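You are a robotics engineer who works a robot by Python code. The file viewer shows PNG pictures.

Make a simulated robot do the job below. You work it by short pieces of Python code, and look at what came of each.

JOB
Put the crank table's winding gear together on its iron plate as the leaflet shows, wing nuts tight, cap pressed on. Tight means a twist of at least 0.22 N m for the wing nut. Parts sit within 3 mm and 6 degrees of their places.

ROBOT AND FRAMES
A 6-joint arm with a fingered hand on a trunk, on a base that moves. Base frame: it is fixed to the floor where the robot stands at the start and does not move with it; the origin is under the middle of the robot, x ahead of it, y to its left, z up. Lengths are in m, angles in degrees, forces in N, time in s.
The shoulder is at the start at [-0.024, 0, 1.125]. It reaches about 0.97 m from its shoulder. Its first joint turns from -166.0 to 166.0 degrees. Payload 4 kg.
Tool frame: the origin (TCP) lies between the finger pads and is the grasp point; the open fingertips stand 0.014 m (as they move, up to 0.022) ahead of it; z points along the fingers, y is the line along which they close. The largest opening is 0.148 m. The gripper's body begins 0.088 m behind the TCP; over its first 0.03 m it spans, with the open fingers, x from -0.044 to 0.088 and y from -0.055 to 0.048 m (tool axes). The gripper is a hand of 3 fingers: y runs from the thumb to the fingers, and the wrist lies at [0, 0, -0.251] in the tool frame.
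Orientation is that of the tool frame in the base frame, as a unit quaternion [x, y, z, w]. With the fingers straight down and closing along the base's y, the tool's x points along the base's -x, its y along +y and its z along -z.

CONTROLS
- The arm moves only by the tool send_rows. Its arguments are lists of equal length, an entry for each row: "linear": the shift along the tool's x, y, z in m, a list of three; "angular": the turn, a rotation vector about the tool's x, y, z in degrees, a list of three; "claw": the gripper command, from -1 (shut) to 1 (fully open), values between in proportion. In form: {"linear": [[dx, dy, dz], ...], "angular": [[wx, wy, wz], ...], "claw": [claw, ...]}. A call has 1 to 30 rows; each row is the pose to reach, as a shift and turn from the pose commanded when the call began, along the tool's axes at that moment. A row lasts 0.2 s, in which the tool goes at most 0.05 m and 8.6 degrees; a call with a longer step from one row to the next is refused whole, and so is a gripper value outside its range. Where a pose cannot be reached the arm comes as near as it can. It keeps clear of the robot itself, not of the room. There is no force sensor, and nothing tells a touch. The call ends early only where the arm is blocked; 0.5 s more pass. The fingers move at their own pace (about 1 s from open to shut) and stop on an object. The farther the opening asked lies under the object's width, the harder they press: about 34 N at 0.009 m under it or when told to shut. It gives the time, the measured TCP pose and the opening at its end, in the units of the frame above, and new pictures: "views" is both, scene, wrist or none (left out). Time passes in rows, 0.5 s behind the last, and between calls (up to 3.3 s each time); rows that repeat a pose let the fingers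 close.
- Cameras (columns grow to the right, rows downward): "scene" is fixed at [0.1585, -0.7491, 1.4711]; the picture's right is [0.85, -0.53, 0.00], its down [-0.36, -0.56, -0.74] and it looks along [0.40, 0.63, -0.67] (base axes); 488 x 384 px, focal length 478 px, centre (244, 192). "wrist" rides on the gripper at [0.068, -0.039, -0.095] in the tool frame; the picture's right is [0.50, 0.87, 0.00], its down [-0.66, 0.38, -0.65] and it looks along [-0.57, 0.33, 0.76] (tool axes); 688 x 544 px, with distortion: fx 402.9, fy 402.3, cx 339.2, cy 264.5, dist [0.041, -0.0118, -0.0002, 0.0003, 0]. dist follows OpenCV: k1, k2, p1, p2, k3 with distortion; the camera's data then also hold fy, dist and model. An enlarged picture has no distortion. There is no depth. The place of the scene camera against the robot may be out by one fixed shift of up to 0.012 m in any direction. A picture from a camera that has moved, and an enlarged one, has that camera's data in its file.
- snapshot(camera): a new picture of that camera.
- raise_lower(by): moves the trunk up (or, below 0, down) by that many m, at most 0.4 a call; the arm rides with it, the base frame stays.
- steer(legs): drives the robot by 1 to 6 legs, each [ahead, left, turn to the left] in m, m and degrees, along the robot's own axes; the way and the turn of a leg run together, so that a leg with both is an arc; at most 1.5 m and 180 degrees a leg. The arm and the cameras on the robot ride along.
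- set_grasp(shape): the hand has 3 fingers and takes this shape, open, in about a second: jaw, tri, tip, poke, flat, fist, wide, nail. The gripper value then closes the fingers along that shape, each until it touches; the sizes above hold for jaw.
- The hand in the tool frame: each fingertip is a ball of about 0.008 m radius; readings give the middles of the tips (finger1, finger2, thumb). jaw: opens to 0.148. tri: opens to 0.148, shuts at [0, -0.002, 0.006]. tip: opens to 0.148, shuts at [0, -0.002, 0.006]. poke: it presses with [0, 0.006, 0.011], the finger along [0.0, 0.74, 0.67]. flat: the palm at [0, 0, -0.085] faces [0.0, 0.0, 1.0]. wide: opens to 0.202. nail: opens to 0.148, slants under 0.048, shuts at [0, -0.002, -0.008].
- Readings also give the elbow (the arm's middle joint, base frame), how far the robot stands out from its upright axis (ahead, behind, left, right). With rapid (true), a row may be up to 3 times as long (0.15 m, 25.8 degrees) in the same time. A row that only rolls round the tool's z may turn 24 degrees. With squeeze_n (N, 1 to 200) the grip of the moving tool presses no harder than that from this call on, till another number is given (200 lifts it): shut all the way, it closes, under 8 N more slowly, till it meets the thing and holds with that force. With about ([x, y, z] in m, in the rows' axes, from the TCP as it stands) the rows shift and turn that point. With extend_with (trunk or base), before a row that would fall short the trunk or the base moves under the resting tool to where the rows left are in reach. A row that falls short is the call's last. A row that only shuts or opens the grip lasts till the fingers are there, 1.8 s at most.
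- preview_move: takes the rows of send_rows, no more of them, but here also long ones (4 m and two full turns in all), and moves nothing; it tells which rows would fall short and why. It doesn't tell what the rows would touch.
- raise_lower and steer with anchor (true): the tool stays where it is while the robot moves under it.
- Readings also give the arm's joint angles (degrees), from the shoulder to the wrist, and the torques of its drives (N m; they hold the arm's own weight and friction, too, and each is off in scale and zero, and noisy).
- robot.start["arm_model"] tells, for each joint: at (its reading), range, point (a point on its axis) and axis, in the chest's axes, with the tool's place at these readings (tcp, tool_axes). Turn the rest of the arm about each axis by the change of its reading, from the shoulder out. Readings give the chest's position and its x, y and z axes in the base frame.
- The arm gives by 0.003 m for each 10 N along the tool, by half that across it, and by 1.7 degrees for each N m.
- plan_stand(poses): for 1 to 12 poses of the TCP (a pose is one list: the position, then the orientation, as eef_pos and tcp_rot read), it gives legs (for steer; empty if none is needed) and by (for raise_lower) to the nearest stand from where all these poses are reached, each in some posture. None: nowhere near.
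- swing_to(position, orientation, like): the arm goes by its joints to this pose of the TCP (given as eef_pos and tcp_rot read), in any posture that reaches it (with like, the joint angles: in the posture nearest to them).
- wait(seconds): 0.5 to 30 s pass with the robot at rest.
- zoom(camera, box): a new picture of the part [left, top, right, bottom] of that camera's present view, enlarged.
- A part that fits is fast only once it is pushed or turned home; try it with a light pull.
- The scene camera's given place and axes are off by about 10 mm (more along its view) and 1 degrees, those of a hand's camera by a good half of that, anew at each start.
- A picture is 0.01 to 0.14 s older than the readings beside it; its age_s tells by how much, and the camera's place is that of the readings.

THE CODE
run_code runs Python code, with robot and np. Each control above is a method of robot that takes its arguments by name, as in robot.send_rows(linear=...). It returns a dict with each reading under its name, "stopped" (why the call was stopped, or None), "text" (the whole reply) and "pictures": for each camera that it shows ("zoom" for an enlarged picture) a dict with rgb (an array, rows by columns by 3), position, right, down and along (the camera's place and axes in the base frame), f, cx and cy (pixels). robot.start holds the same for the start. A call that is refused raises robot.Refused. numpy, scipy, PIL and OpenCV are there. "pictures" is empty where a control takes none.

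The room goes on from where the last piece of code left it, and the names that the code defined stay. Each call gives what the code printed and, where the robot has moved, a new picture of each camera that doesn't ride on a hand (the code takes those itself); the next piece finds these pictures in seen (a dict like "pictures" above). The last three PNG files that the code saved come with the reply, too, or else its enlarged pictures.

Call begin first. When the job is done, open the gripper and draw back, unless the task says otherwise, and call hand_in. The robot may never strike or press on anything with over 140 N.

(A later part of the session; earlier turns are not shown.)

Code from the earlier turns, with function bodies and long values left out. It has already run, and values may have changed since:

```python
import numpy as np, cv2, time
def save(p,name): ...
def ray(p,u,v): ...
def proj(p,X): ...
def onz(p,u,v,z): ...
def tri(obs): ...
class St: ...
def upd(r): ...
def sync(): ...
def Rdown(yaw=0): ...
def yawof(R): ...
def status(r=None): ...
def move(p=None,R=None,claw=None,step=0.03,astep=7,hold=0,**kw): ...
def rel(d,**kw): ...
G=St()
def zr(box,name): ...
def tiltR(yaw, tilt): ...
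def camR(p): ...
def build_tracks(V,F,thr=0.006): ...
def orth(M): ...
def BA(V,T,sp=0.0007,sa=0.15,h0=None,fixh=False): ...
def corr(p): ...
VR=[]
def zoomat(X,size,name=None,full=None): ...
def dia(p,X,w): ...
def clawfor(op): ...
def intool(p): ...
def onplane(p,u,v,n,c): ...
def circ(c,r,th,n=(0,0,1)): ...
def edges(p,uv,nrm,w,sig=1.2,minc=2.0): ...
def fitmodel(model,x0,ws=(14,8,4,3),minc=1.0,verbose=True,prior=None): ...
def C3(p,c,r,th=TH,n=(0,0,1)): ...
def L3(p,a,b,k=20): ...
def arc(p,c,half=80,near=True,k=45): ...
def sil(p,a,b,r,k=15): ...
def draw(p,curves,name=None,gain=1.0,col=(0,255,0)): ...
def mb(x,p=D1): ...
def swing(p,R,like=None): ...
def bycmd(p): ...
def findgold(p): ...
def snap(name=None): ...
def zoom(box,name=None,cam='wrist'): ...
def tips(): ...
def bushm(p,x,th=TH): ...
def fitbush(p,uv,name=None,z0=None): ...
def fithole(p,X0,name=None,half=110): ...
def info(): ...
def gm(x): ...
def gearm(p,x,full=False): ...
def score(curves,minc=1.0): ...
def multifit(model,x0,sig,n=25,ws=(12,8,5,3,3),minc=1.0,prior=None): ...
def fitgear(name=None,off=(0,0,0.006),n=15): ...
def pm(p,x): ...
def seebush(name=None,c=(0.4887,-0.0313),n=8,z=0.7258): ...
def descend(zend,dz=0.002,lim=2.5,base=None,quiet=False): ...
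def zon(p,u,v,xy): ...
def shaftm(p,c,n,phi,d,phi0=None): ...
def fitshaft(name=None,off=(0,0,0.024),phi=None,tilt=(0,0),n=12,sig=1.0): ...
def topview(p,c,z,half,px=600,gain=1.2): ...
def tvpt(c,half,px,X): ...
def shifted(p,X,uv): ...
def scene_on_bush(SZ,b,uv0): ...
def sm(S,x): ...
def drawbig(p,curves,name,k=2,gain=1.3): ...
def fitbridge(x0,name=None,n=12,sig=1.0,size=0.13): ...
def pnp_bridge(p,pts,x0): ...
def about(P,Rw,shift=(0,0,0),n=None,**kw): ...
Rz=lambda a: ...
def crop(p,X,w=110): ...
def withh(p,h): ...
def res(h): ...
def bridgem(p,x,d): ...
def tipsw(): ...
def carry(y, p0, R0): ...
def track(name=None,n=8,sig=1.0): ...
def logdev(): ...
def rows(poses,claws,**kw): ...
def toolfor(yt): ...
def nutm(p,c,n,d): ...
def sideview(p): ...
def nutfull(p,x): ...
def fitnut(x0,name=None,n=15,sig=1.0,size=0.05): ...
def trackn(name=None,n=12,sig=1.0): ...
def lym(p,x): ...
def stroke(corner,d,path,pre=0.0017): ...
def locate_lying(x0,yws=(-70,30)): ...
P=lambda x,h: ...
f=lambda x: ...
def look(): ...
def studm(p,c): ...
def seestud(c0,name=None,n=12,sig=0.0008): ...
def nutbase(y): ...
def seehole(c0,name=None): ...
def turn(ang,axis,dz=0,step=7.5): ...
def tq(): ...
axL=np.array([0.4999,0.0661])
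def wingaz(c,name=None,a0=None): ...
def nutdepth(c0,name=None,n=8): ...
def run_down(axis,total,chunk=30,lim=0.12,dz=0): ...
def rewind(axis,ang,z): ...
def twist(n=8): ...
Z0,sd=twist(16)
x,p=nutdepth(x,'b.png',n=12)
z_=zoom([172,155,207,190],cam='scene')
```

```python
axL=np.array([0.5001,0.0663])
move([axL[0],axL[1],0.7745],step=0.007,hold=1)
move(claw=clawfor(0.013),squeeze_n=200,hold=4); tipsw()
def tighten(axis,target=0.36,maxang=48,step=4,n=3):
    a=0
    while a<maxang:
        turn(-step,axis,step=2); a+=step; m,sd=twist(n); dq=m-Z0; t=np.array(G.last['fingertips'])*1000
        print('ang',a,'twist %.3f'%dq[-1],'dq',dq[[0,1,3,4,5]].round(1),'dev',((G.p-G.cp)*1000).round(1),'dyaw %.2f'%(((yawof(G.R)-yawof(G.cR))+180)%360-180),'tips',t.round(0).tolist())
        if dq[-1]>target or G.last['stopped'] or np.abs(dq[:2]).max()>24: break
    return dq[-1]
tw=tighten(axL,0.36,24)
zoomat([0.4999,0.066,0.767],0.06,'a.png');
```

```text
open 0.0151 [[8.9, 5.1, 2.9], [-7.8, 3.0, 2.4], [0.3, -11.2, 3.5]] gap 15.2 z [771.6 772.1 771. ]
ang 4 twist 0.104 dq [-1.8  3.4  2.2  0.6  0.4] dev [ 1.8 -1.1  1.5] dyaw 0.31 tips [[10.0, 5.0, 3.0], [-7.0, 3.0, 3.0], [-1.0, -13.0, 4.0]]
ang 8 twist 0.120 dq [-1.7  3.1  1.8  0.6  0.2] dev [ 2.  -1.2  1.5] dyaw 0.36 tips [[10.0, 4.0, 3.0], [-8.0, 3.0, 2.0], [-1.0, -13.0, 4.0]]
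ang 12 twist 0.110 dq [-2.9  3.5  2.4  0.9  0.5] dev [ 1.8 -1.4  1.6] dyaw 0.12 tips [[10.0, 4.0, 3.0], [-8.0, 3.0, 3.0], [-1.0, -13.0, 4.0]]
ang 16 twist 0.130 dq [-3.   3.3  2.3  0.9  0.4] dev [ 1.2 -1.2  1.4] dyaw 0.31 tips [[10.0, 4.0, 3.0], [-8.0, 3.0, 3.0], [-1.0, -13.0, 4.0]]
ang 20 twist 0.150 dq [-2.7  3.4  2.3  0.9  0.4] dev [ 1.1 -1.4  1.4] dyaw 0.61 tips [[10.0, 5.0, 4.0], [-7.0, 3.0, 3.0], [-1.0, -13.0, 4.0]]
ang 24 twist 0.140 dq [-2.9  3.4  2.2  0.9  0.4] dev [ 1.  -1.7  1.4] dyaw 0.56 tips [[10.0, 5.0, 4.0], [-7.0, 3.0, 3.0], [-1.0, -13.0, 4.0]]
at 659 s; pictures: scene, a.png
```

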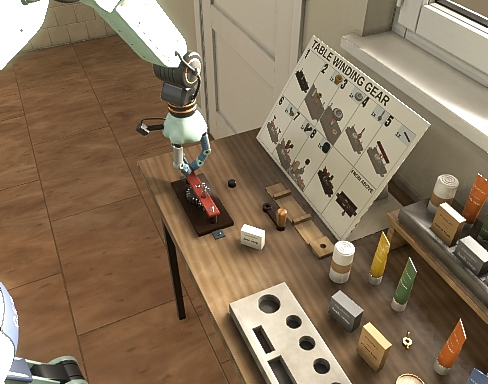

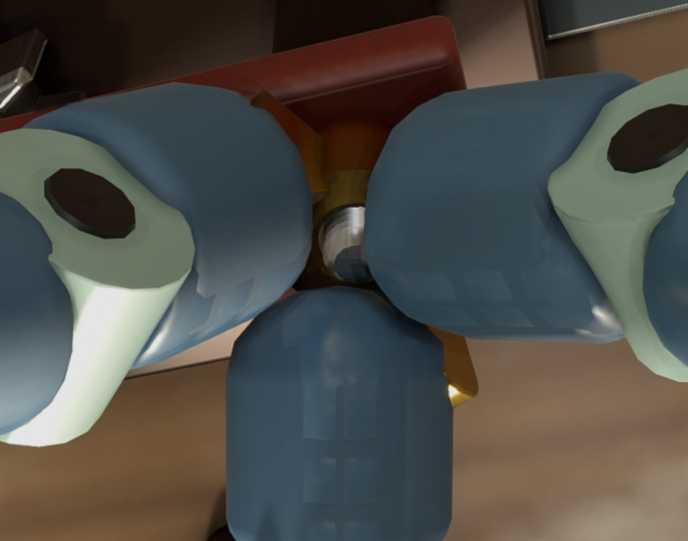

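```python
turn(5,axL); move(claw=clawfor(0.044),hold=3); tipsw(); tq()
wa,x=wingaz([0.4999,0.066,0.7667],'b.png',a0=10); x,p=nutdepth(x,None,n=8)
move(R=Rdown(wa-60+3),hold=1); move(claw=clawfor(0.024),hold=2); move(claw=clawfor(0.0165),hold=3); tipsw()
tw=tighten(axL,0.36,40,step=5)
zoomat([0.4999,0.066,0.767],0.06,'a.png');
```

```text
open 0.0437 [[25.9, 15.0, 5.7], [-25.6, 14.7, 6.2], [0.0, -29.7, 6.2]] gap 44.5 z [768.8 768.3 768.3]
yaw -47.0 q7 -16.8 cmd z 0.7745 dev [-0.3 -0.5 -0.8] dyaw -0.03 tq [-0.25, -25.63, -0.12, -4.47, 0.07, 0.01, -0.1] tip r [29.9 29.5 29.7] z [5.7 6.2 6.2]
  score 142 of 180
top [499.8871  66.2588 767.3318] wing az 16.0 score 35
  score 187 of 225
nut top [499.9597  66.2535 767.2325] stud tip over nut top 3.12
open 0.0164 [[10.0, 5.2, 3.0], [-9.8, 3.4, 2.2], [1.1, -8.9, 2.0]] gap 13.2 z [771.5 772.3 772.5]
ang 5 twist 0.044 dq [-1.1  1.6  1.4  0.3  0.3] dev [ 1.1 -1.1  0.4] dyaw 0.10 tips [[13.0, 7.0, 5.0], [-14.0, 6.0, 5.0], [-1.0, -15.0, 5.0]]
ang 10 twist 0.067 dq [-2.2  0.7  0.8  0.6  0.2] dev [ 1.  -1.6  0.6] dyaw 0.18 tips [[13.0, 8.0, 6.0], [-14.0, 6.0, 5.0], [1.0, -15.0, 7.0]]
ang 15 twist 0.117 dq [-3.3  0.7  0.3  1.  -0.1] dev [-0.2 -1.3  0.4] dyaw 0.21 tips [[14.0, 7.0, 6.0], [-14.0, 6.0, 5.0], [0.0, -16.0, 6.0]]
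ang 20 twist 0.127 dq [-3.2  0.7  0.4  1.  -0.2] dev [ 0.5 -3.   1.1] dyaw 0.43 tips [[14.0, 7.0, 6.0], [-14.0, 6.0, 5.0], [0.0, -16.0, 6.0]]
ang 25 twist 0.160 dq [-4.5  1.1  0.3  1.4 -0.4] dev [ 0.1 -3.   0.8] dyaw 0.50 tips [[15.0, 7.0, 6.0], [-14.0, 6.0, 5.0], [-0.0, -14.0, 6.0]]
ang 30 twist 0.154 dq [-4.8  0.3 -0.3  1.4 -0.5] dev [ 0.2 -3.3 -0.7] dyaw 0.38 tips [[15.0, 7.0, 6.0], [-14.0, 6.0, 5.0], [1.0, -15.0, 6.0]]
ang 35 twist 0.184 dq [-4.5  0.7 -0.4  1.4 -0.7] dev [-0.1 -3.8 -1.1] dyaw 0.22 tips [[16.0, 8.0, 5.0], [-14.0, 6.0, 5.0], [1.0, -15.0, 6.0]]
ang 40 twist 0.190 dq [-5.5 -0.5 -1.2  1.6 -0.9] dev [-0.2 -3.7 -0.3] dyaw 0.49 tips [[16.0, 8.0, 5.0], [-14.0, 6.0, 5.0], [1.0, -15.0, 6.0]]
at 683 s; pictures: scene, b.png, a.png
```

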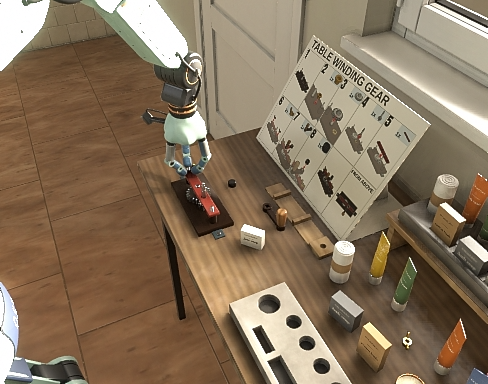

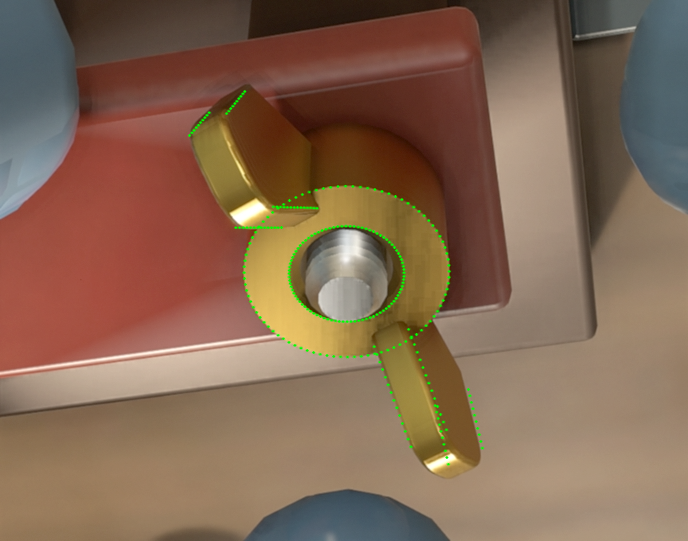

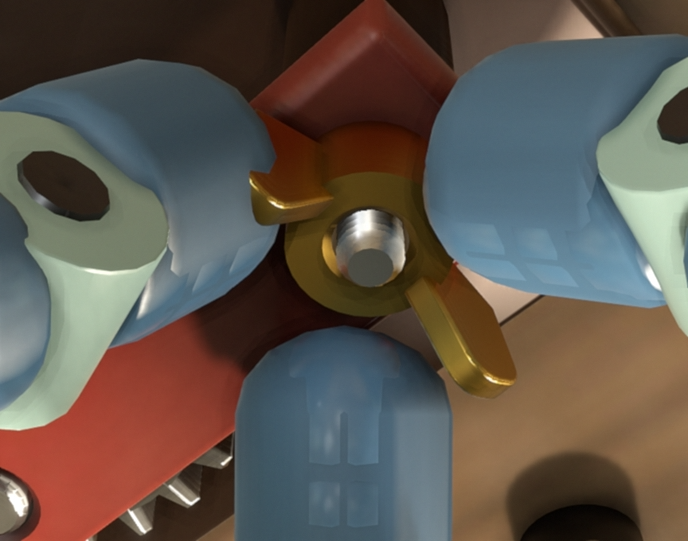

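```python
tw=tighten(axL,0.33,60,step=6); tq()
zoomat([0.4999,0.066,0.767],0.06,'a.png');
```

```text
ang 6 twist 0.214 dq [-4.9 -0.1 -1.6  1.5 -1.3] dev [-0.2 -4.2 -0.7] dyaw 0.40 tips [[16.0, 7.0, 7.0], [-14.0, 6.0, 5.0], [1.0, -15.0, 6.0]]
ang 12 twist 0.207 dq [-5.  -1.1 -2.6  1.5 -1.7] dev [-0.6 -4.1 -0.5] dyaw 0.16 tips [[16.0, 7.0, 7.0], [-14.0, 6.0, 5.0], [1.0, -15.0, 6.0]]
ang 18 twist 0.224 dq [-5.1 -1.3 -2.9  1.5 -1.8] dev [ 0.  -4.2 -0.3] dyaw 0.08 tips [[15.0, 8.0, 7.0], [-14.0, 6.0, 5.0], [1.0, -15.0, 6.0]]
ang 24 twist 0.250 dq [-4.7 -1.7 -3.4  1.4 -2.1] dev [-0.9 -3.9 -0.9] dyaw 0.46 tips [[16.0, 9.0, 7.0], [-14.0, 6.0, 5.0], [1.0, -15.0, 6.0]]
ang 30 twist 0.254 dq [-4.6 -2.3 -4.3  1.4 -2.5] dev [-1.1 -3.5 -0.9] dyaw 0.38 tips [[16.0, 9.0, 7.0], [-14.0, 6.0, 5.0], [1.0, -15.0, 6.0]]
ang 36 twist 0.307 dq [-5.1 -2.4 -4.9  1.5 -2.9] dev [-2.6 -5.2 -0.9] dyaw 0.60 tips [[16.0, 9.0, 7.0], [-14.0, 6.0, 5.0], [1.0, -15.0, 6.0]]
ang 42 twist 0.347 dq [-5.2 -1.6 -5.1  1.6 -3.3] dev [-2.9 -5.7 -1. ] dyaw 0.80 tips [[16.0, 9.0, 7.0], [-14.0, 6.0, 5.0], [0.0, -15.0, 5.0]]
yaw -123.0 q7 58.4 cmd z 0.7745 dev [-2.9 -5.7 -1. ] dyaw 0.80 tq [-5.23, -26.84, 0.0, -9.46, 1.68, -3.25, 0.22] tip r [18.6 14.7 14.8] z [7.1 4.9 5.4]
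at 700 s; pictures: scene, a.png
```

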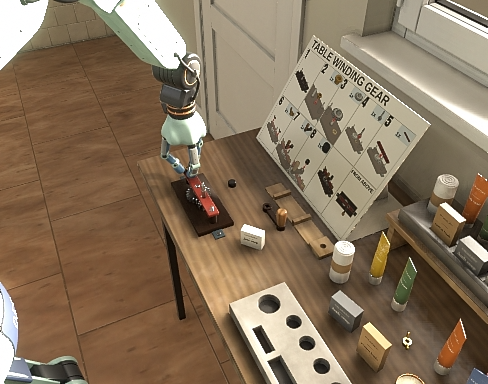

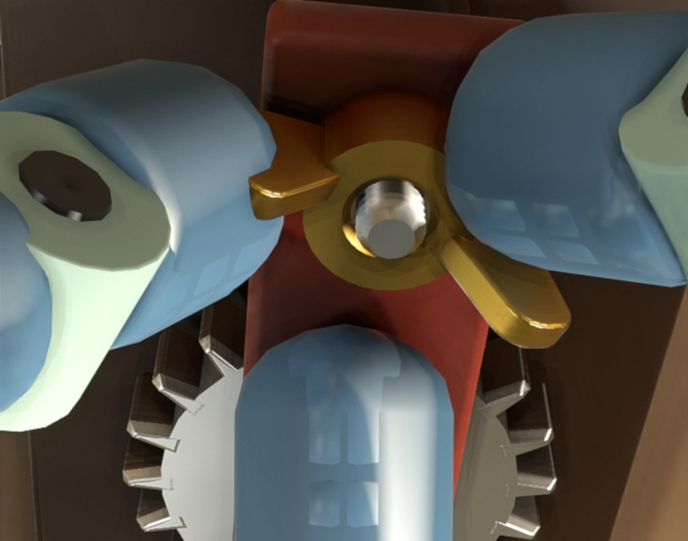

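```python
m,sd=twist(8); print('twist',(m-Z0)[-1],sd)
turn(22,axL,step=3); info(); move(claw=clawfor(0.044),hold=3); tipsw()
rel([0,0,0.02],step=0.01,hold=1)
wa,x=wingaz([0.4999,0.066,0.7667],'b.png',a0=130); x,p=nutdepth(x,'a.png',n=10); G.nutL=(wa,x[3])
rel([0,0,0.06],step=0.015)
move([0.47,-0.10,0.92],Rdown(-36.8),claw=1); status()
print(robot.plan_stand(poses=[[0.625,-0.51,0.72]+Rdown(-36.8).as_quat().tolist(),[0.625,-0.51,0.92]+Rdown(-36.8).as_quat().tolist(),[0.58,-0.51,0.92]+Rdown(-36.8).as_quat().tolist()])['text'])
```

```text
twist 0.356875 0.007071067811865472
cmd z 0.7745 dev [-1.8 -1.5 -1.3] dyaw -0.03 tq [-1.77, -26.43, 0.0, -5.34, 0.73, -0.85, -0.09] tip r [16.  14.7 16.2] z [5.7 4.9 6.1]
open 0.0447 [[26.3, 15.4, 6.5], [-25.6, 14.7, 6.0], [-0.1, -29.6, 5.6]] gap 44.7 z [768.  768.5 768.9]
  score 135 of 180
top [500.3491  66.3825 767.9427] wing az 148.0 score 35
  score 177 of 225
nut top [500.3518  66.4123 767.9744] stud tip over nut top 3.22
t 711.9 p [ 0.4704 -0.1011  0.9176] yaw -36.9 z-axis [-0.003  0.003 -1.   ] open 0.147 stop None q [-5.8, 26.7, 0.0, 104.6, -0.9, 40.8, -46.6]
legs: [[0.15, -0.15, 0.0]]
by: 0.0
at 712 s; pictures: scene, b.png, a.png
```

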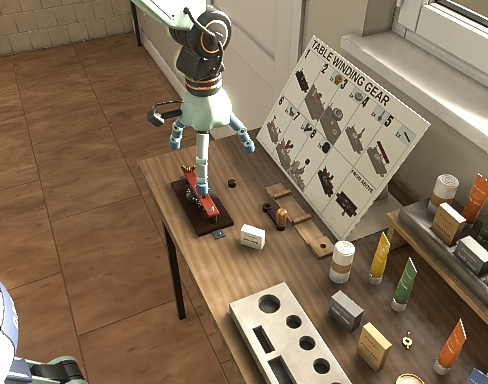

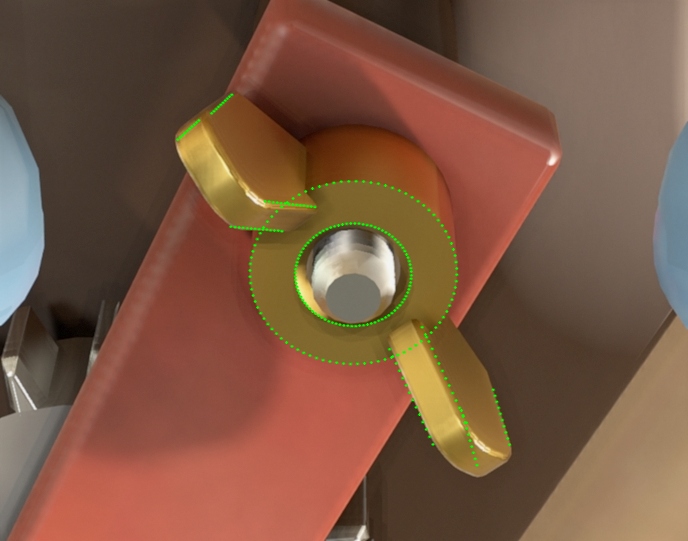

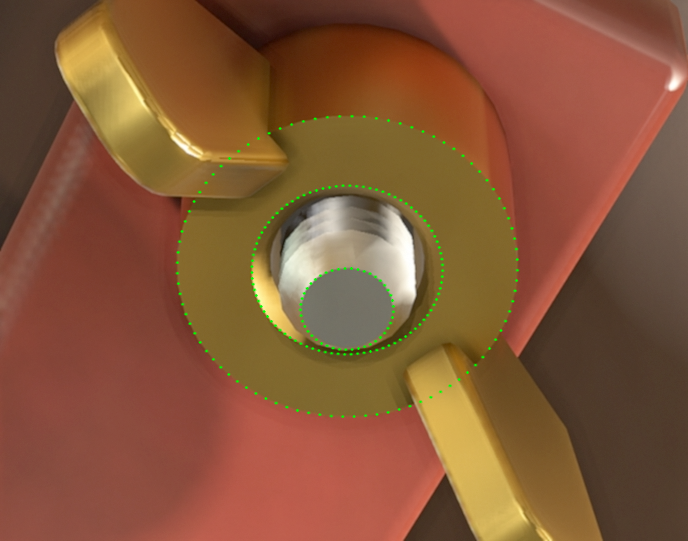

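```python
import inspect
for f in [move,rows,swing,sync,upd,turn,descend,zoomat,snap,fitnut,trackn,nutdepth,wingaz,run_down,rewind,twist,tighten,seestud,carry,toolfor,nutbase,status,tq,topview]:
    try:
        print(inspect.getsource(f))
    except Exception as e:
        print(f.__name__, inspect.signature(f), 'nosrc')
status()
```

```text
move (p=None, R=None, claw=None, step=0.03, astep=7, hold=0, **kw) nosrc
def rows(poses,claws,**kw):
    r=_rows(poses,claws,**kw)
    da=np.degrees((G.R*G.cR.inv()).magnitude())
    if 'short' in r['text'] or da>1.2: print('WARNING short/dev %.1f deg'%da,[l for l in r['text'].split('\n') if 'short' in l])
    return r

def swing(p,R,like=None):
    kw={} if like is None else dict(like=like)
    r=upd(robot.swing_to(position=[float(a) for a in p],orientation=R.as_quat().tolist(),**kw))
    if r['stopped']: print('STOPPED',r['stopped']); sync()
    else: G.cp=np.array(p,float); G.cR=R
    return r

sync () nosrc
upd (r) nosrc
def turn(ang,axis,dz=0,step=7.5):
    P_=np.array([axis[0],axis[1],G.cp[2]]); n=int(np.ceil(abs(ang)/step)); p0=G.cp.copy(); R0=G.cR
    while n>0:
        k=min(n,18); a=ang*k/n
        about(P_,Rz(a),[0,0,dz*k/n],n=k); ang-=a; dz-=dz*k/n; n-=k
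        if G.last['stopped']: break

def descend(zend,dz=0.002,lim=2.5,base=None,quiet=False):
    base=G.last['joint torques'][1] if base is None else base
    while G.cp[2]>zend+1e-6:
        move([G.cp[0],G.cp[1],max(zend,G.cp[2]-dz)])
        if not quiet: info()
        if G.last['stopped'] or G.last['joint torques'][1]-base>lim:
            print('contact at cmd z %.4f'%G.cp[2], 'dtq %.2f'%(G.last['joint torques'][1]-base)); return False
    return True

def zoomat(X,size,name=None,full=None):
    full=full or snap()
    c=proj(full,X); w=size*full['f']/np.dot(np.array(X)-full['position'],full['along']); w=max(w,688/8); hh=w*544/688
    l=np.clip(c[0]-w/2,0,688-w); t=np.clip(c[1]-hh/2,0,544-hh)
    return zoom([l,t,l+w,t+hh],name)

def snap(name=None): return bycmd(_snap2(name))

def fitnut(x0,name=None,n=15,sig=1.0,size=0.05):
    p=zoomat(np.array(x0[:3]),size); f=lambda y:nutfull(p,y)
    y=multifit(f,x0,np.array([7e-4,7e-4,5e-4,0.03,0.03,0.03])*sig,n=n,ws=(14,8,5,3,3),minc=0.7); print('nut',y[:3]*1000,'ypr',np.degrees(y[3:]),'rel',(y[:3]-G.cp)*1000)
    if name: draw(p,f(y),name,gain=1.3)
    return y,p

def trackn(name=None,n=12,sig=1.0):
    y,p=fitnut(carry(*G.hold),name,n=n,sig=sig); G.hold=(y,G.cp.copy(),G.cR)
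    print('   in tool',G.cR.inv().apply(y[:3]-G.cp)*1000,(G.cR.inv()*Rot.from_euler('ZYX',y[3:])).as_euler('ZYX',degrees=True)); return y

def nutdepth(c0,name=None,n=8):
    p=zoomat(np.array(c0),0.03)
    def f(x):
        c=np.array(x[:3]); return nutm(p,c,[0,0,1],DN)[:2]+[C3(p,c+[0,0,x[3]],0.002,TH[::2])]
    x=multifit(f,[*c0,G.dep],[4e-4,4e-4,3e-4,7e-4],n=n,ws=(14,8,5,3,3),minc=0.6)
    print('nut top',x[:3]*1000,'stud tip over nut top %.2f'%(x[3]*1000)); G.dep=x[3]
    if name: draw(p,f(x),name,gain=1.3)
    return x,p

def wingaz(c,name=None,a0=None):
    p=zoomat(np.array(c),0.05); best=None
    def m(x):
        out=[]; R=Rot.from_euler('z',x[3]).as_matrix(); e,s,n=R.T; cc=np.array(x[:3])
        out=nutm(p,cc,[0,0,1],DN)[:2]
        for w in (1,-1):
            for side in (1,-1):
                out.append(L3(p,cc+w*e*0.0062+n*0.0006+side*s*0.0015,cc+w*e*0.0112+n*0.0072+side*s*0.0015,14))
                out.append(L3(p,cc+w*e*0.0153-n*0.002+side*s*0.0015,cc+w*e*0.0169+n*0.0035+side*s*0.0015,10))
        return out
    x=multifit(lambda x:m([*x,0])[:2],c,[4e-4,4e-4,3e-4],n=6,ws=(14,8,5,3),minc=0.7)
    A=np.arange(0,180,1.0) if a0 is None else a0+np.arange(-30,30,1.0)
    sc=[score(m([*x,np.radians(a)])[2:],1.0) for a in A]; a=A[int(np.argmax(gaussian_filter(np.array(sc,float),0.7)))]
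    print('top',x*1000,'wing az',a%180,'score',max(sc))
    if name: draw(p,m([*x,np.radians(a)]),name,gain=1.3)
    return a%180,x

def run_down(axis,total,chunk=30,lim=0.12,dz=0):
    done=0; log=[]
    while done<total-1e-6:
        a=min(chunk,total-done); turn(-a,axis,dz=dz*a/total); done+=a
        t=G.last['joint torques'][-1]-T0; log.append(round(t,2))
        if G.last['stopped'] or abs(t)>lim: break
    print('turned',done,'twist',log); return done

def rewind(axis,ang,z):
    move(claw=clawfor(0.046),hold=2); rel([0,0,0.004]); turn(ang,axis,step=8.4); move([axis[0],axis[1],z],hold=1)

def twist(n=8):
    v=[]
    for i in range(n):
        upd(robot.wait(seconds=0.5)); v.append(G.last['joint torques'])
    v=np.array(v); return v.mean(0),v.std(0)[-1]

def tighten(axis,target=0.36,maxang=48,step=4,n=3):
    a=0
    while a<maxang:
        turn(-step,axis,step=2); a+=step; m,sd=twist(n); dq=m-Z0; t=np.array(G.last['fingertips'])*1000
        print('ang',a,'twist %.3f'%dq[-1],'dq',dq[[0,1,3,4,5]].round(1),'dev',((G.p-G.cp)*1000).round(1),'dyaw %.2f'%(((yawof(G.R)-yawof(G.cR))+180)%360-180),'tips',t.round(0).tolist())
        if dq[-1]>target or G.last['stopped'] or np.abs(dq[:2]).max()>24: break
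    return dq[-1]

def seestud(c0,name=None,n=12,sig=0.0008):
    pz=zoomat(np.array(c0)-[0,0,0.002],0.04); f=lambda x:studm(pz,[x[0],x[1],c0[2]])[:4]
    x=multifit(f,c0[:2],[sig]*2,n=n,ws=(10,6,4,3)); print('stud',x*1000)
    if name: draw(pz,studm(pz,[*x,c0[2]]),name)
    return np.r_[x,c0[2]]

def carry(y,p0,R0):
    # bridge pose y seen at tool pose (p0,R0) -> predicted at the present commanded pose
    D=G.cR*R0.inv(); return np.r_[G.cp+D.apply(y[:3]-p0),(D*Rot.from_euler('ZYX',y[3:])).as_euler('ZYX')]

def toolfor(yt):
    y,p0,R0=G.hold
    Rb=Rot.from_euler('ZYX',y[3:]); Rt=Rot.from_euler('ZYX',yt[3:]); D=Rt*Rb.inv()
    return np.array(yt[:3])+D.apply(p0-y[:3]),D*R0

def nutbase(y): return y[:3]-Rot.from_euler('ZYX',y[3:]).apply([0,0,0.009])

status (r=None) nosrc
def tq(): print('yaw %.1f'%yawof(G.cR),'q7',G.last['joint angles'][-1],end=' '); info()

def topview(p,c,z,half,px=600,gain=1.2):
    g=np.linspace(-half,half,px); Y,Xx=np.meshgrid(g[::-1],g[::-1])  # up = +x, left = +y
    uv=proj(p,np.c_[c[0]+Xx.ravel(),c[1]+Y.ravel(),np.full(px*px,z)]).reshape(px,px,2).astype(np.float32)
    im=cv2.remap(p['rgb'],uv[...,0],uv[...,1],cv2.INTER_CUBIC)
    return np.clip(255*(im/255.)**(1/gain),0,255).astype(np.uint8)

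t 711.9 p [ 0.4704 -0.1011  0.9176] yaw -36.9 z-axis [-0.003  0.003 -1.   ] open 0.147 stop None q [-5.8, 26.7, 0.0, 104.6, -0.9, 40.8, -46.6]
at 712 s; pictures: none, as the robot has not moved
```

```python
r=robot.snapshot(camera='scene'); S=r['pictures']['scene']
from PIL import Image
Image.fromarray(S['rgb']).resize((976,768),Image.LANCZOS).save('a.png')
z=robot.zoom(camera='scene',box=[350,280,480,382]); Image.fromarray(z['pictures']['zoom']['rgb']).save('b.png')
Image.fromarray(VR[13]['rgb']).save('c.png')
print(G.last['text'])
```

```text
time_s: 711.9
eef_pos: [0.4704, -0.1011, 0.9176]
tcp_rot: [0.317, 0.949, 0.001, -0.002]
opening: 0.147
shape: jaw
fingertips: [[0.0712, 0.0413, 0.0054], [-0.071, 0.0407, 0.0059], [0.0005, -0.0829, 0.0056]]
joint angles: [-5.8, 26.7, 0.0, 104.6, -0.9, 40.8, -46.6]
joint torques: [0.31, -20.98, 0.16, -4.71, -0.01, 0.0, -0.12]
elbow: [0.2148, -0.1318, 1.4041]
joints allow a turn about the tool's z of: [220.0, -120.0]
trunk travel left (down, up): [-0.269, 0.048]
robot x, y, heading: [-0.0031, -0.1509, -0.1]
stands out: [0.562, 0.281, 0.357, 0.26]
chest position: [-0.0559, -0.151, 1.1239]
chest axes: [[0.9905, 0.0, -0.1375], [0.0, 1.0, 0.0], [0.1375, 0.0, 0.9905]]
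at 712 s; pictures: a.png, b.png, c.png
```

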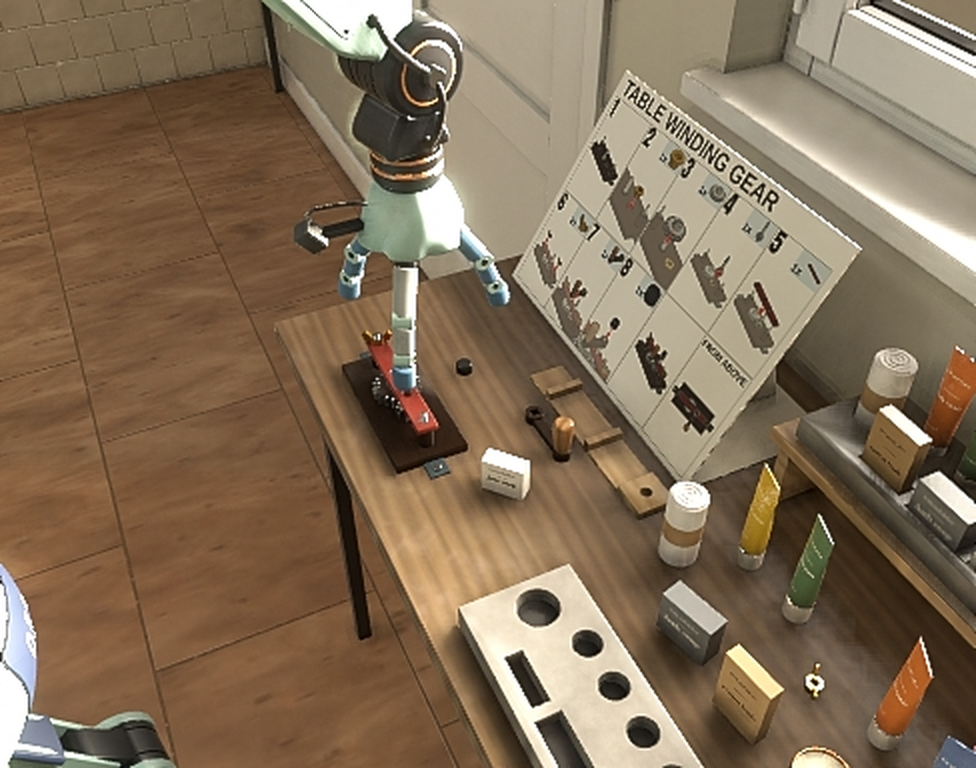

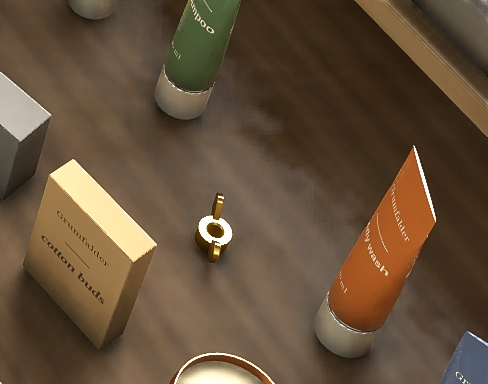

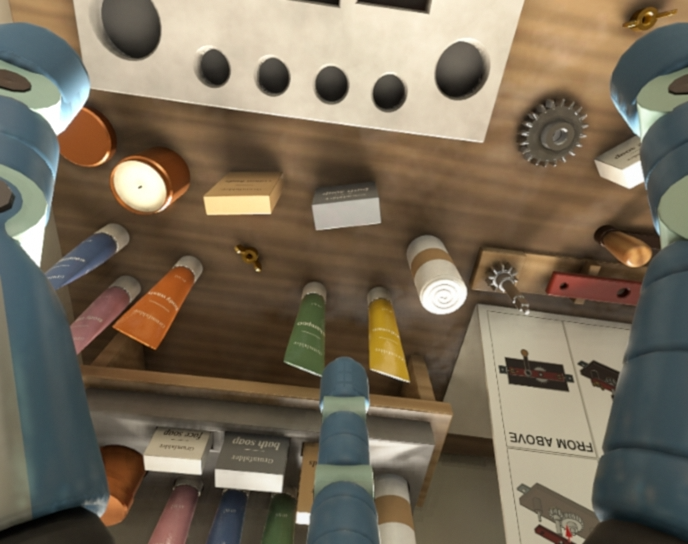

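```python
move([0.47,-0.10,1.02]); move([0.36,-0.33,1.05],Rdown(-100)); move(R=Rdown(-150)); status()
p=snap('a.png')
move(R=Rdown(-100)); p2=snap('b.png'); status()
for X in [(0.3,-0.75,0),(-0.3,-0.75,0),(0.3,-0.45,0),(-0.3,-0.45,0),(0,-0.9,0)]:
    print(X,proj(p,np.array(X,float)).round(0),proj(p2,np.array(X,float)).round(0))
```

```text
t 717.7 p [ 0.3608 -0.3305  1.0495] yaw -150.1 z-axis [-0.002 -0.001 -1.   ] open 0.147 stop None q [26.6, 6.5, 0.0, 112.8, 4.3, 53.7, 31.1]
t 719.6 p [ 0.3608 -0.3304  1.0495] yaw -100.0 z-axis [ 0.003 -0.    -1.   ] open 0.147 stop None q [26.6, 6.5, 0.0, 112.9, 4.5, 53.5, -19.1]
(0.3, -0.75, 0) [401. 129.] [277. 122.]
(-0.3, -0.75, 0) [239. 215.] [43. 37.]
(0.3, -0.45, 0) [351.  24.] [307.   4.]
(-0.3, -0.45, 0) [174. 141.] [  25. -119.]
(0, -0.9, 0) [338. 211.] [164. 133.]
at 720 s; pictures: scene, a.png, b.png
```

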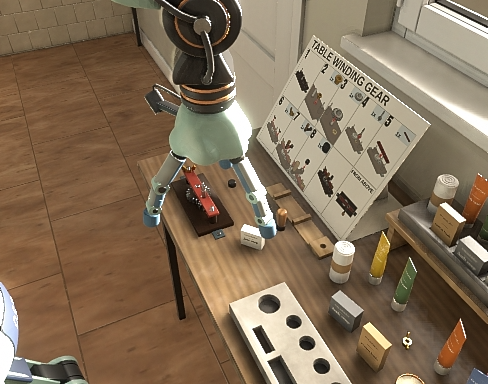

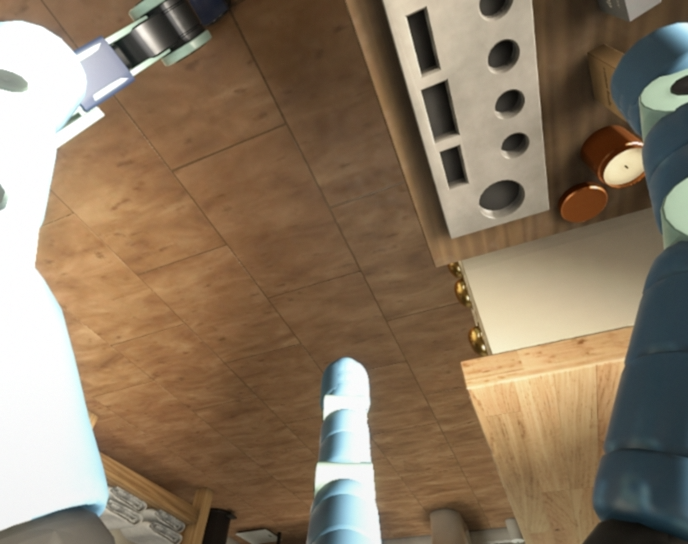

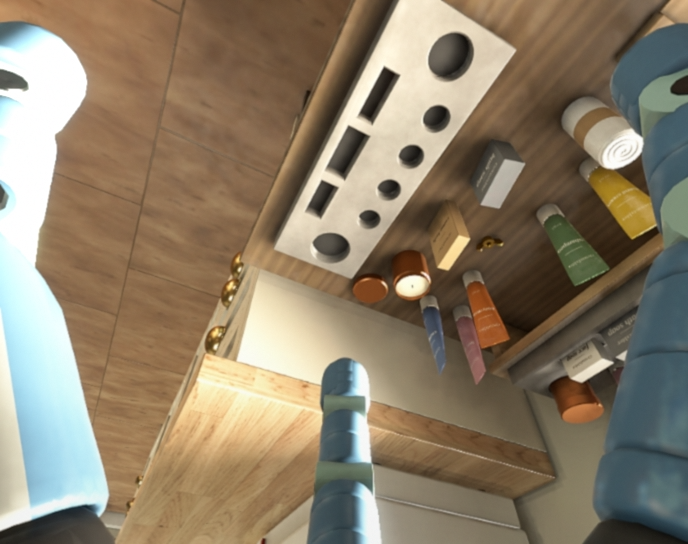

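```python
move([0.48,-0.20,1.05],Rdown(-100))
r=upd(robot.steer(legs=[[0,-0.24,0]])); print(r['stopped'],r['robot x, y, heading']); sync(); status()
swing([0.58,-0.48,0.98],Rdown(-100),like=G.last['joint angles']); status()
A1=snap('a.png')
move([0.58,-0.50,0.98],Rdown(-30)); A2=snap('b.png'); status()
move([0.60,-0.50,0.98],Rdown(-170)); A3=snap('c.png'); status()
```

```text
None [-0.0018, -0.3932, 0.1]
t 724.2 p [ 0.4786 -0.4416  1.0493] yaw -100.1 z-axis [ 0.003 -0.    -1.   ] open 0.147 stop None q [6.0, 16.8, 0.0, 96.1, 1.0, 59.2, 3.7]
t 725.5 p [ 0.5796 -0.4802  0.9802] yaw -100.1 z-axis [ 0.  0. -1.] open 0.147 stop None q [8.5, 36.8, 0.0, 73.5, 1.4, 61.9, 1.0]
t 728.0 p [ 0.58   -0.4993  0.979 ] yaw -30.0 z-axis [ 0.001  0.004 -1.   ] open 0.147 stop None q [10.4, 37.3, 0.0, 72.7, 1.8, 62.4, -71.1]
t 732.5 p [ 0.6001 -0.4996  0.9798] yaw -169.8 z-axis [ 0.004 -0.002 -1.   ] open 0.147 stop None q [10.0, 40.4, 0.0, 66.6, 1.5, 65.0, 69.3]
at 732 s; pictures: scene, a.png, b.png, c.png
```

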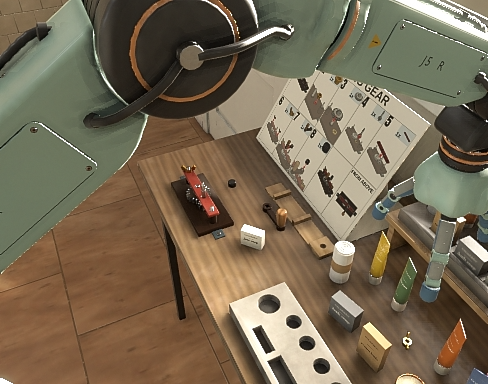

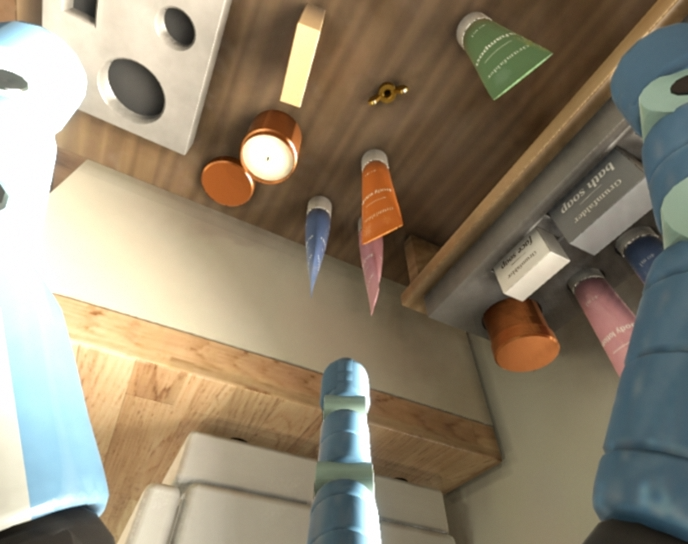

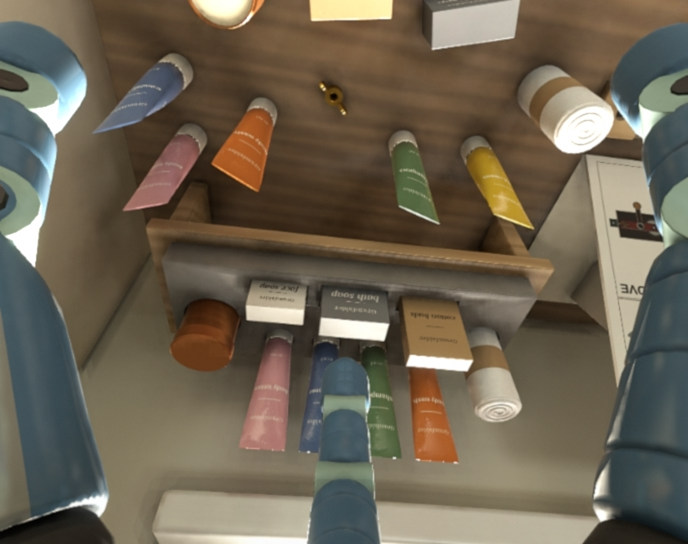

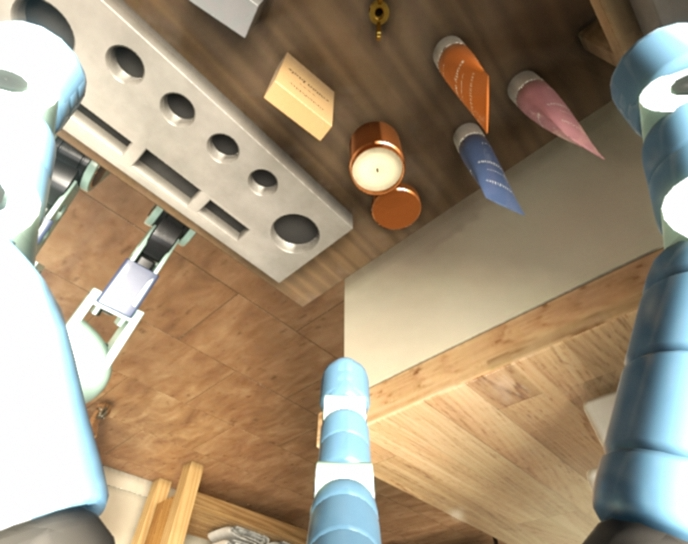

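```python
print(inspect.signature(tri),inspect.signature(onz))
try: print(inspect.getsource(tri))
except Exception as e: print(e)
for nm,pic,uv,z in [('nut',A1,(388,93),0.7195),('nut',A2,(334,97),0.7195),('nut',A3,(379,13),0.7195)]:
    print(nm,onz(pic,uv,z))
def tri2(obs):
    A=np.zeros((3,3)); b=np.zeros(3); L=[]
    for p,uv in obs:
        X=onz(p,uv,0.7); d=X-p['position']; d/=np.linalg.norm(d); M=np.eye(3)-np.outer(d,d); A+=M; b+=M@p['position']; L.append((M,p['position']))
    X=np.linalg.solve(A,b); return X.round(4),[round(float(np.linalg.norm(M@(X-o))*1000),1) for M,o in L]
print('nut',tri2([(A1,(388,93)),(A2,(334,97)),(A3,(379,13))]))
print('orange1',tri2([(A1,(362,244)),(A2,(212,164)),(A3,(488,133))]))
print('orange2',tri2([(A1,(403,226)),(A2,(259,191)),(A3,(489,75))]))
print('green1',tri2([(A1,(494,99)),(A2,(398,205))]))
print('green2',tri2([(A1,(551,55)),(A2,(439,223))]))
print('candle',tri2([(A1,(268,158)),(A3,(377,170))]))
print('tan a',tri2([(A1,(280,100)),(A3,(320,140))]))
print('tan b',tri2([(A1,(301,107)),(A3,(333,126)),(A2,(310,21))]))
print('tan c',tri2([(A1,(325,20)),(A3,(277,84)),(A2,(392,18))]))
print('shelf',tri2([(A1,(402,303)),(A2,(147,232))]))
Image.fromarray(np.hstack([topview(A1,[0.625,-0.51],0.7105,0.13),topview(A2,[0.625,-0.51],0.7105,0.13)])).save('a.png')
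```

```text
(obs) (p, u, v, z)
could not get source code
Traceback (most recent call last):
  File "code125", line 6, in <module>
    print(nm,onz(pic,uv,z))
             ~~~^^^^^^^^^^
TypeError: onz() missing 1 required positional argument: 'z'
at 732 s; pictures: none, as the robot has not moved
```

```python
def tri2(obs):
    A=np.zeros((3,3)); b=np.zeros(3); L=[]
    for p,uv in obs:
        X=np.array(onz(p,uv[0],uv[1],0.7)); d=X-p['position']; d/=np.linalg.norm(d); M=np.eye(3)-np.outer(d,d); A+=M; b+=M@p['position']; L.append((M,p['position']))
    X=np.linalg.solve(A,b); return X.round(4),[round(float(np.linalg.norm(M@(X-o))*1000),1) for M,o in L]
print('nut',tri2([(A1,(388,93)),(A2,(334,97)),(A3,(379,13))]))
print('orange1',tri2([(A1,(362,244)),(A2,(212,164)),(A3,(488,133))]))
print('orange2',tri2([(A1,(403,226)),(A2,(259,191)),(A3,(489,75))]))
print('green1',tri2([(A1,(494,99)),(A2,(398,205))]))
print('green2',tri2([(A1,(551,55)),(A2,(439,223))]))
print('candle',tri2([(A1,(268,158)),(A3,(377,170))]))
print('tan a',tri2([(A1,(280,100)),(A3,(320,140))]))
print('tan b',tri2([(A1,(301,107)),(A3,(333,126)),(A2,(310,21))]))
print('tan c',tri2([(A1,(325,20)),(A3,(277,84)),(A2,(392,18))]))
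print('shelf',tri2([(A1,(402,303)),(A2,(147,232))]))
Image.fromarray(np.hstack([topview(A1,[0.625,-0.51],0.7105,0.13),topview(A2,[0.625,-0.51],0.7105,0.13)])).save('a.png')
```

```text
nut (array([ 0.6268, -0.5096,  0.719 ]), [1.2, 1.3, 1.0])
orange1 (array([ 0.6324, -0.5873,  0.8319]), [0.5, 1.0, 0.6])
orange2 (array([ 0.6529, -0.5597,  0.8329]), [1.0, 0.7, 0.5])
green1 (array([ 0.6668, -0.4623,  0.8262]), [0.0, 0.0])
green2 (array([ 0.6804, -0.4314,  0.8295]), [0.3, 0.3])
candle (array([ 0.5466, -0.579 ,  0.7634]), [0.1, 0.1])
tan a (array([ 0.5455, -0.5203,  0.7884]), [0.1, 0.1])
tan b (array([ 0.5597, -0.5221,  0.7851]), [1.2, 1.0, 1.2])
tan c (array([ 0.5582, -0.4708,  0.783 ]), [5.3, 4.1, 1.7])
shelf (array([ 0.7084, -0.6652,  0.801 ]), [2.7, 2.7])
at 732 s; pictures: a.png
```

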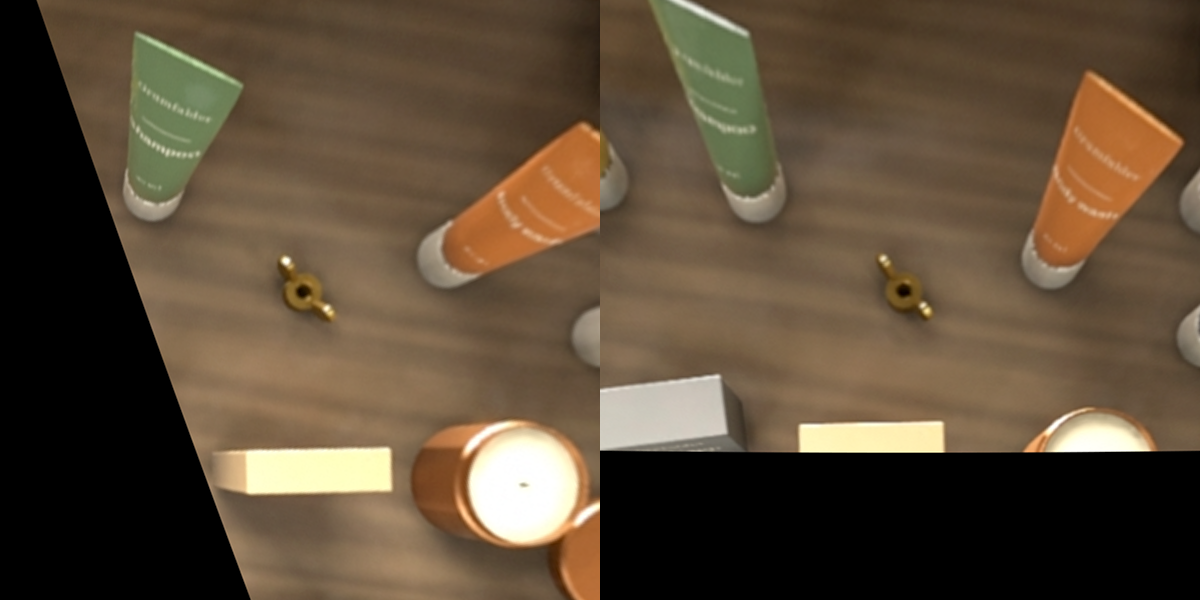

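```python
move([0.60,-0.48,0.93],Rdown(-95)); move(R=Rdown(-20))
upd(robot.set_grasp(shape='nail')); G.claw=1
move(claw=clawfor(0.032),hold=8); status()
S=robot.snapshot(camera='scene')['pictures']['scene']
c=proj(S,G.cp+[0,0,0.07]); print(c)
l=min(c[0]-90,488-180); z=robot.zoom(camera='scene',box=[float(l),float(c[1]-71),float(l+180),float(c[1]+71)])['pictures']['zoom']
im=Image.fromarray(z['rgb']).resize((976,768),Image.LANCZOS)
from PIL import ImageDraw
d=ImageDraw.Draw(im); th=np.radians(np.arange(0,360,4))
for h,col in [(0.088,'red'),(0.123,'yellow')]:
    for rr in (0.044,0.056):
        P_=G.cp+np.c_[rr*np.cos(th),rr*np.sin(th),np.full(len(th),h)]
        for u,v in proj(z,P_)*2: d.ellipse([u-1,v-1,u+1,v+1],fill=col)
for t in tipsw():
    u,v=proj(z,np.array(t))*2; d.ellipse([u-3,v-3,u+3,v+3],fill='magenta')
im.save('a.png'); snap('b.png')
print('grey',onz(A2,431,50,0.75),onz(A2,515,37,0.75))
```

```text
t 742.4 p [ 0.6003 -0.4801  0.9304] yaw -20.1 z-axis [-0.002  0.002 -1.   ] open 0.0313 stop None q [8.1, 43.5, 0.0, 69.4, 1.3, 59.4, -78.7]
[411.1022 222.3938]
open 0.0313 [[19.6, 11.4, -7.8], [-20.0, 12.3, -8.3], [-1.1, -24.4, -7.8]] gap 36.3 z [937.8 938.3 937.8]
grey [ 0.5839 -0.4394  0.75  ] [ 0.5763 -0.3818  0.75  ]
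at 742 s; pictures: scene, a.png, b.png
```

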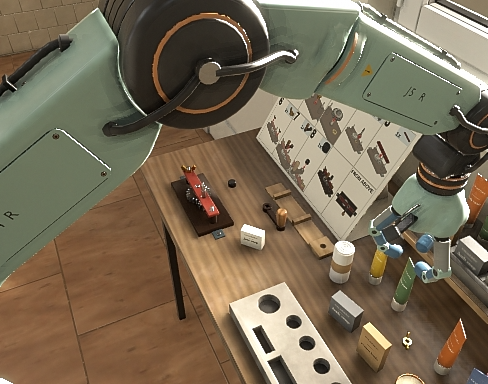

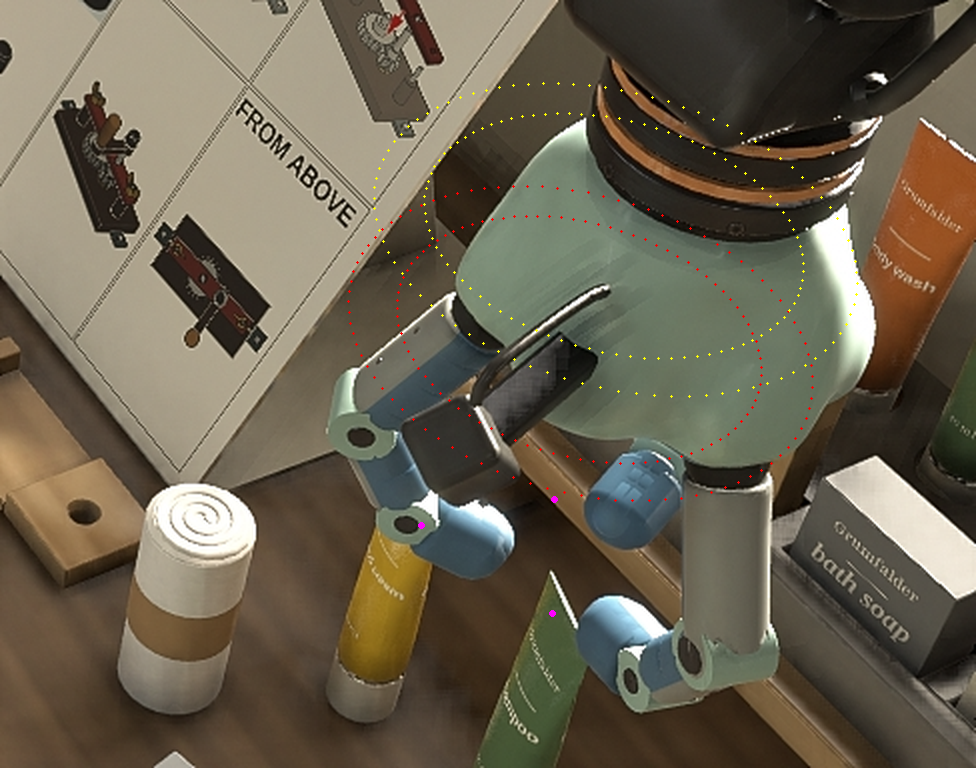

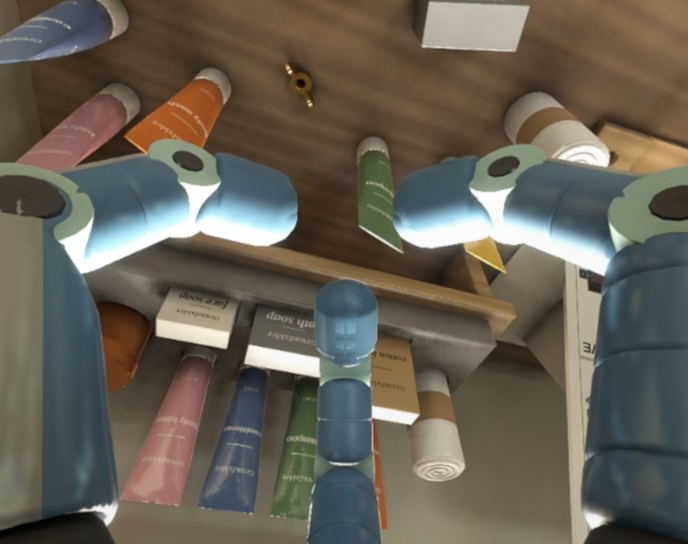

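```python
B0=snap()
move([0.6268,-0.5096,0.90],Rdown(-20),hold=1); status(); B1=snap('a.png')
y,p=fitnut([0.6268,-0.5096,0.7195,np.radians(40),0,0],'b.png')
print('grey',tri2([(A2,(431,50)),(B0,(421,47))]),tri2([(A2,(515,37)),(B0,(516,51))]))
print(robot.preview_move(linear=[[0,0,0.192]],angular=[[0,0,0]],claw=[G.claw])['text'])
```

```text
t 743.3 p [ 0.6266 -0.5096  0.9004] yaw -20.1 z-axis [-0.004  0.003 -1.   ] open 0.0313 stop None q [10.3, 51.3, 0.0, 59.1, 1.7, 62.0, -81.0]
  score 288 of 347
nut [ 627.6344 -509.7068  720.2527] ypr [40.2259 -0.2574  0.1472] rel [   0.8344   -0.1068 -179.7473]
grey (array([ 0.5761, -0.4452,  0.7857]), [0.9, 0.9]) (array([ 0.5709, -0.3916,  0.778 ]), [0.5, 0.5])
every row is in reach
fingertips at the last pose, as now bent (base frame): [[0.612, -0.491, 0.716], [0.65, -0.505, 0.716], [0.619, -0.532, 0.716]]
at 743 s; pictures: scene, a.png, b.png
```

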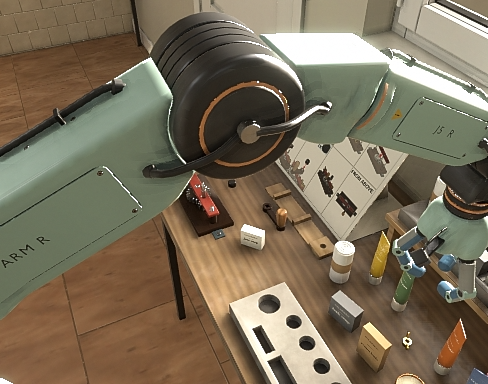

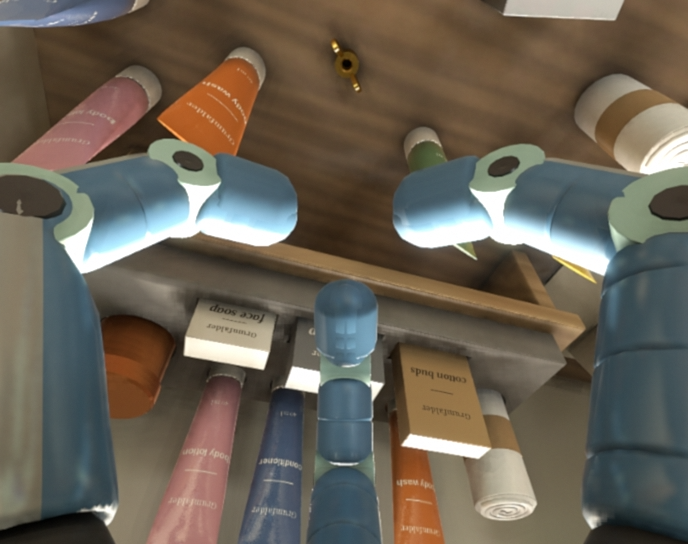

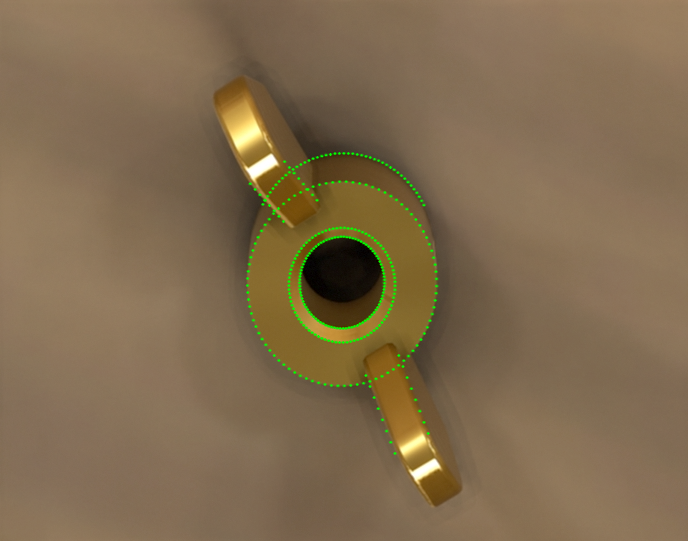

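```python
print('grey',tri2([(A2,(431,50)),(B0,(421,47)),(B1,(503,15)),(VR[13],(316,231))]))
print('grey',tri2([(A2,(515,37)),(B0,(516,51)),(B1,(615,20)),(VR[13],(381,222))]))
print('grey',tri2([(A2,(430,12)),(B0,(430,2)),(VR[13],(312,205))]))
print('tan',tri2([(A2,(310,21)),(A1,(301,107)),(A3,(333,126)),(VR[13],(207,214))]))
print('tan',tri2([(A2,(392,18)),(VR[13],(271,213))]))
print('orange',tri2([(A1,(403,226)),(A2,(259,191)),(A3,(489,75)),(VR[13],(155,349))]))
```

```text
grey (array([ 0.5822, -0.4395,  0.7595]), [1.7, 0.8, 0.3, 1.4])
grey (array([ 0.575 , -0.3836,  0.7578]), [1.0, 0.7, 0.7, 0.3])
grey (array([ 0.5601, -0.4424,  0.7571]), [2.5, 1.8, 1.1])
tan (array([ 0.5598, -0.5217,  0.785 ]), [1.6, 0.8, 1.0, 1.1])
tan (array([ 0.5592, -0.472 ,  0.782 ]), [0.6, 0.6])
orange (array([ 0.653 , -0.5595,  0.8327]), [1.0, 0.7, 0.4, 0.8])
at 743 s; pictures: none, as the robot has not moved
```

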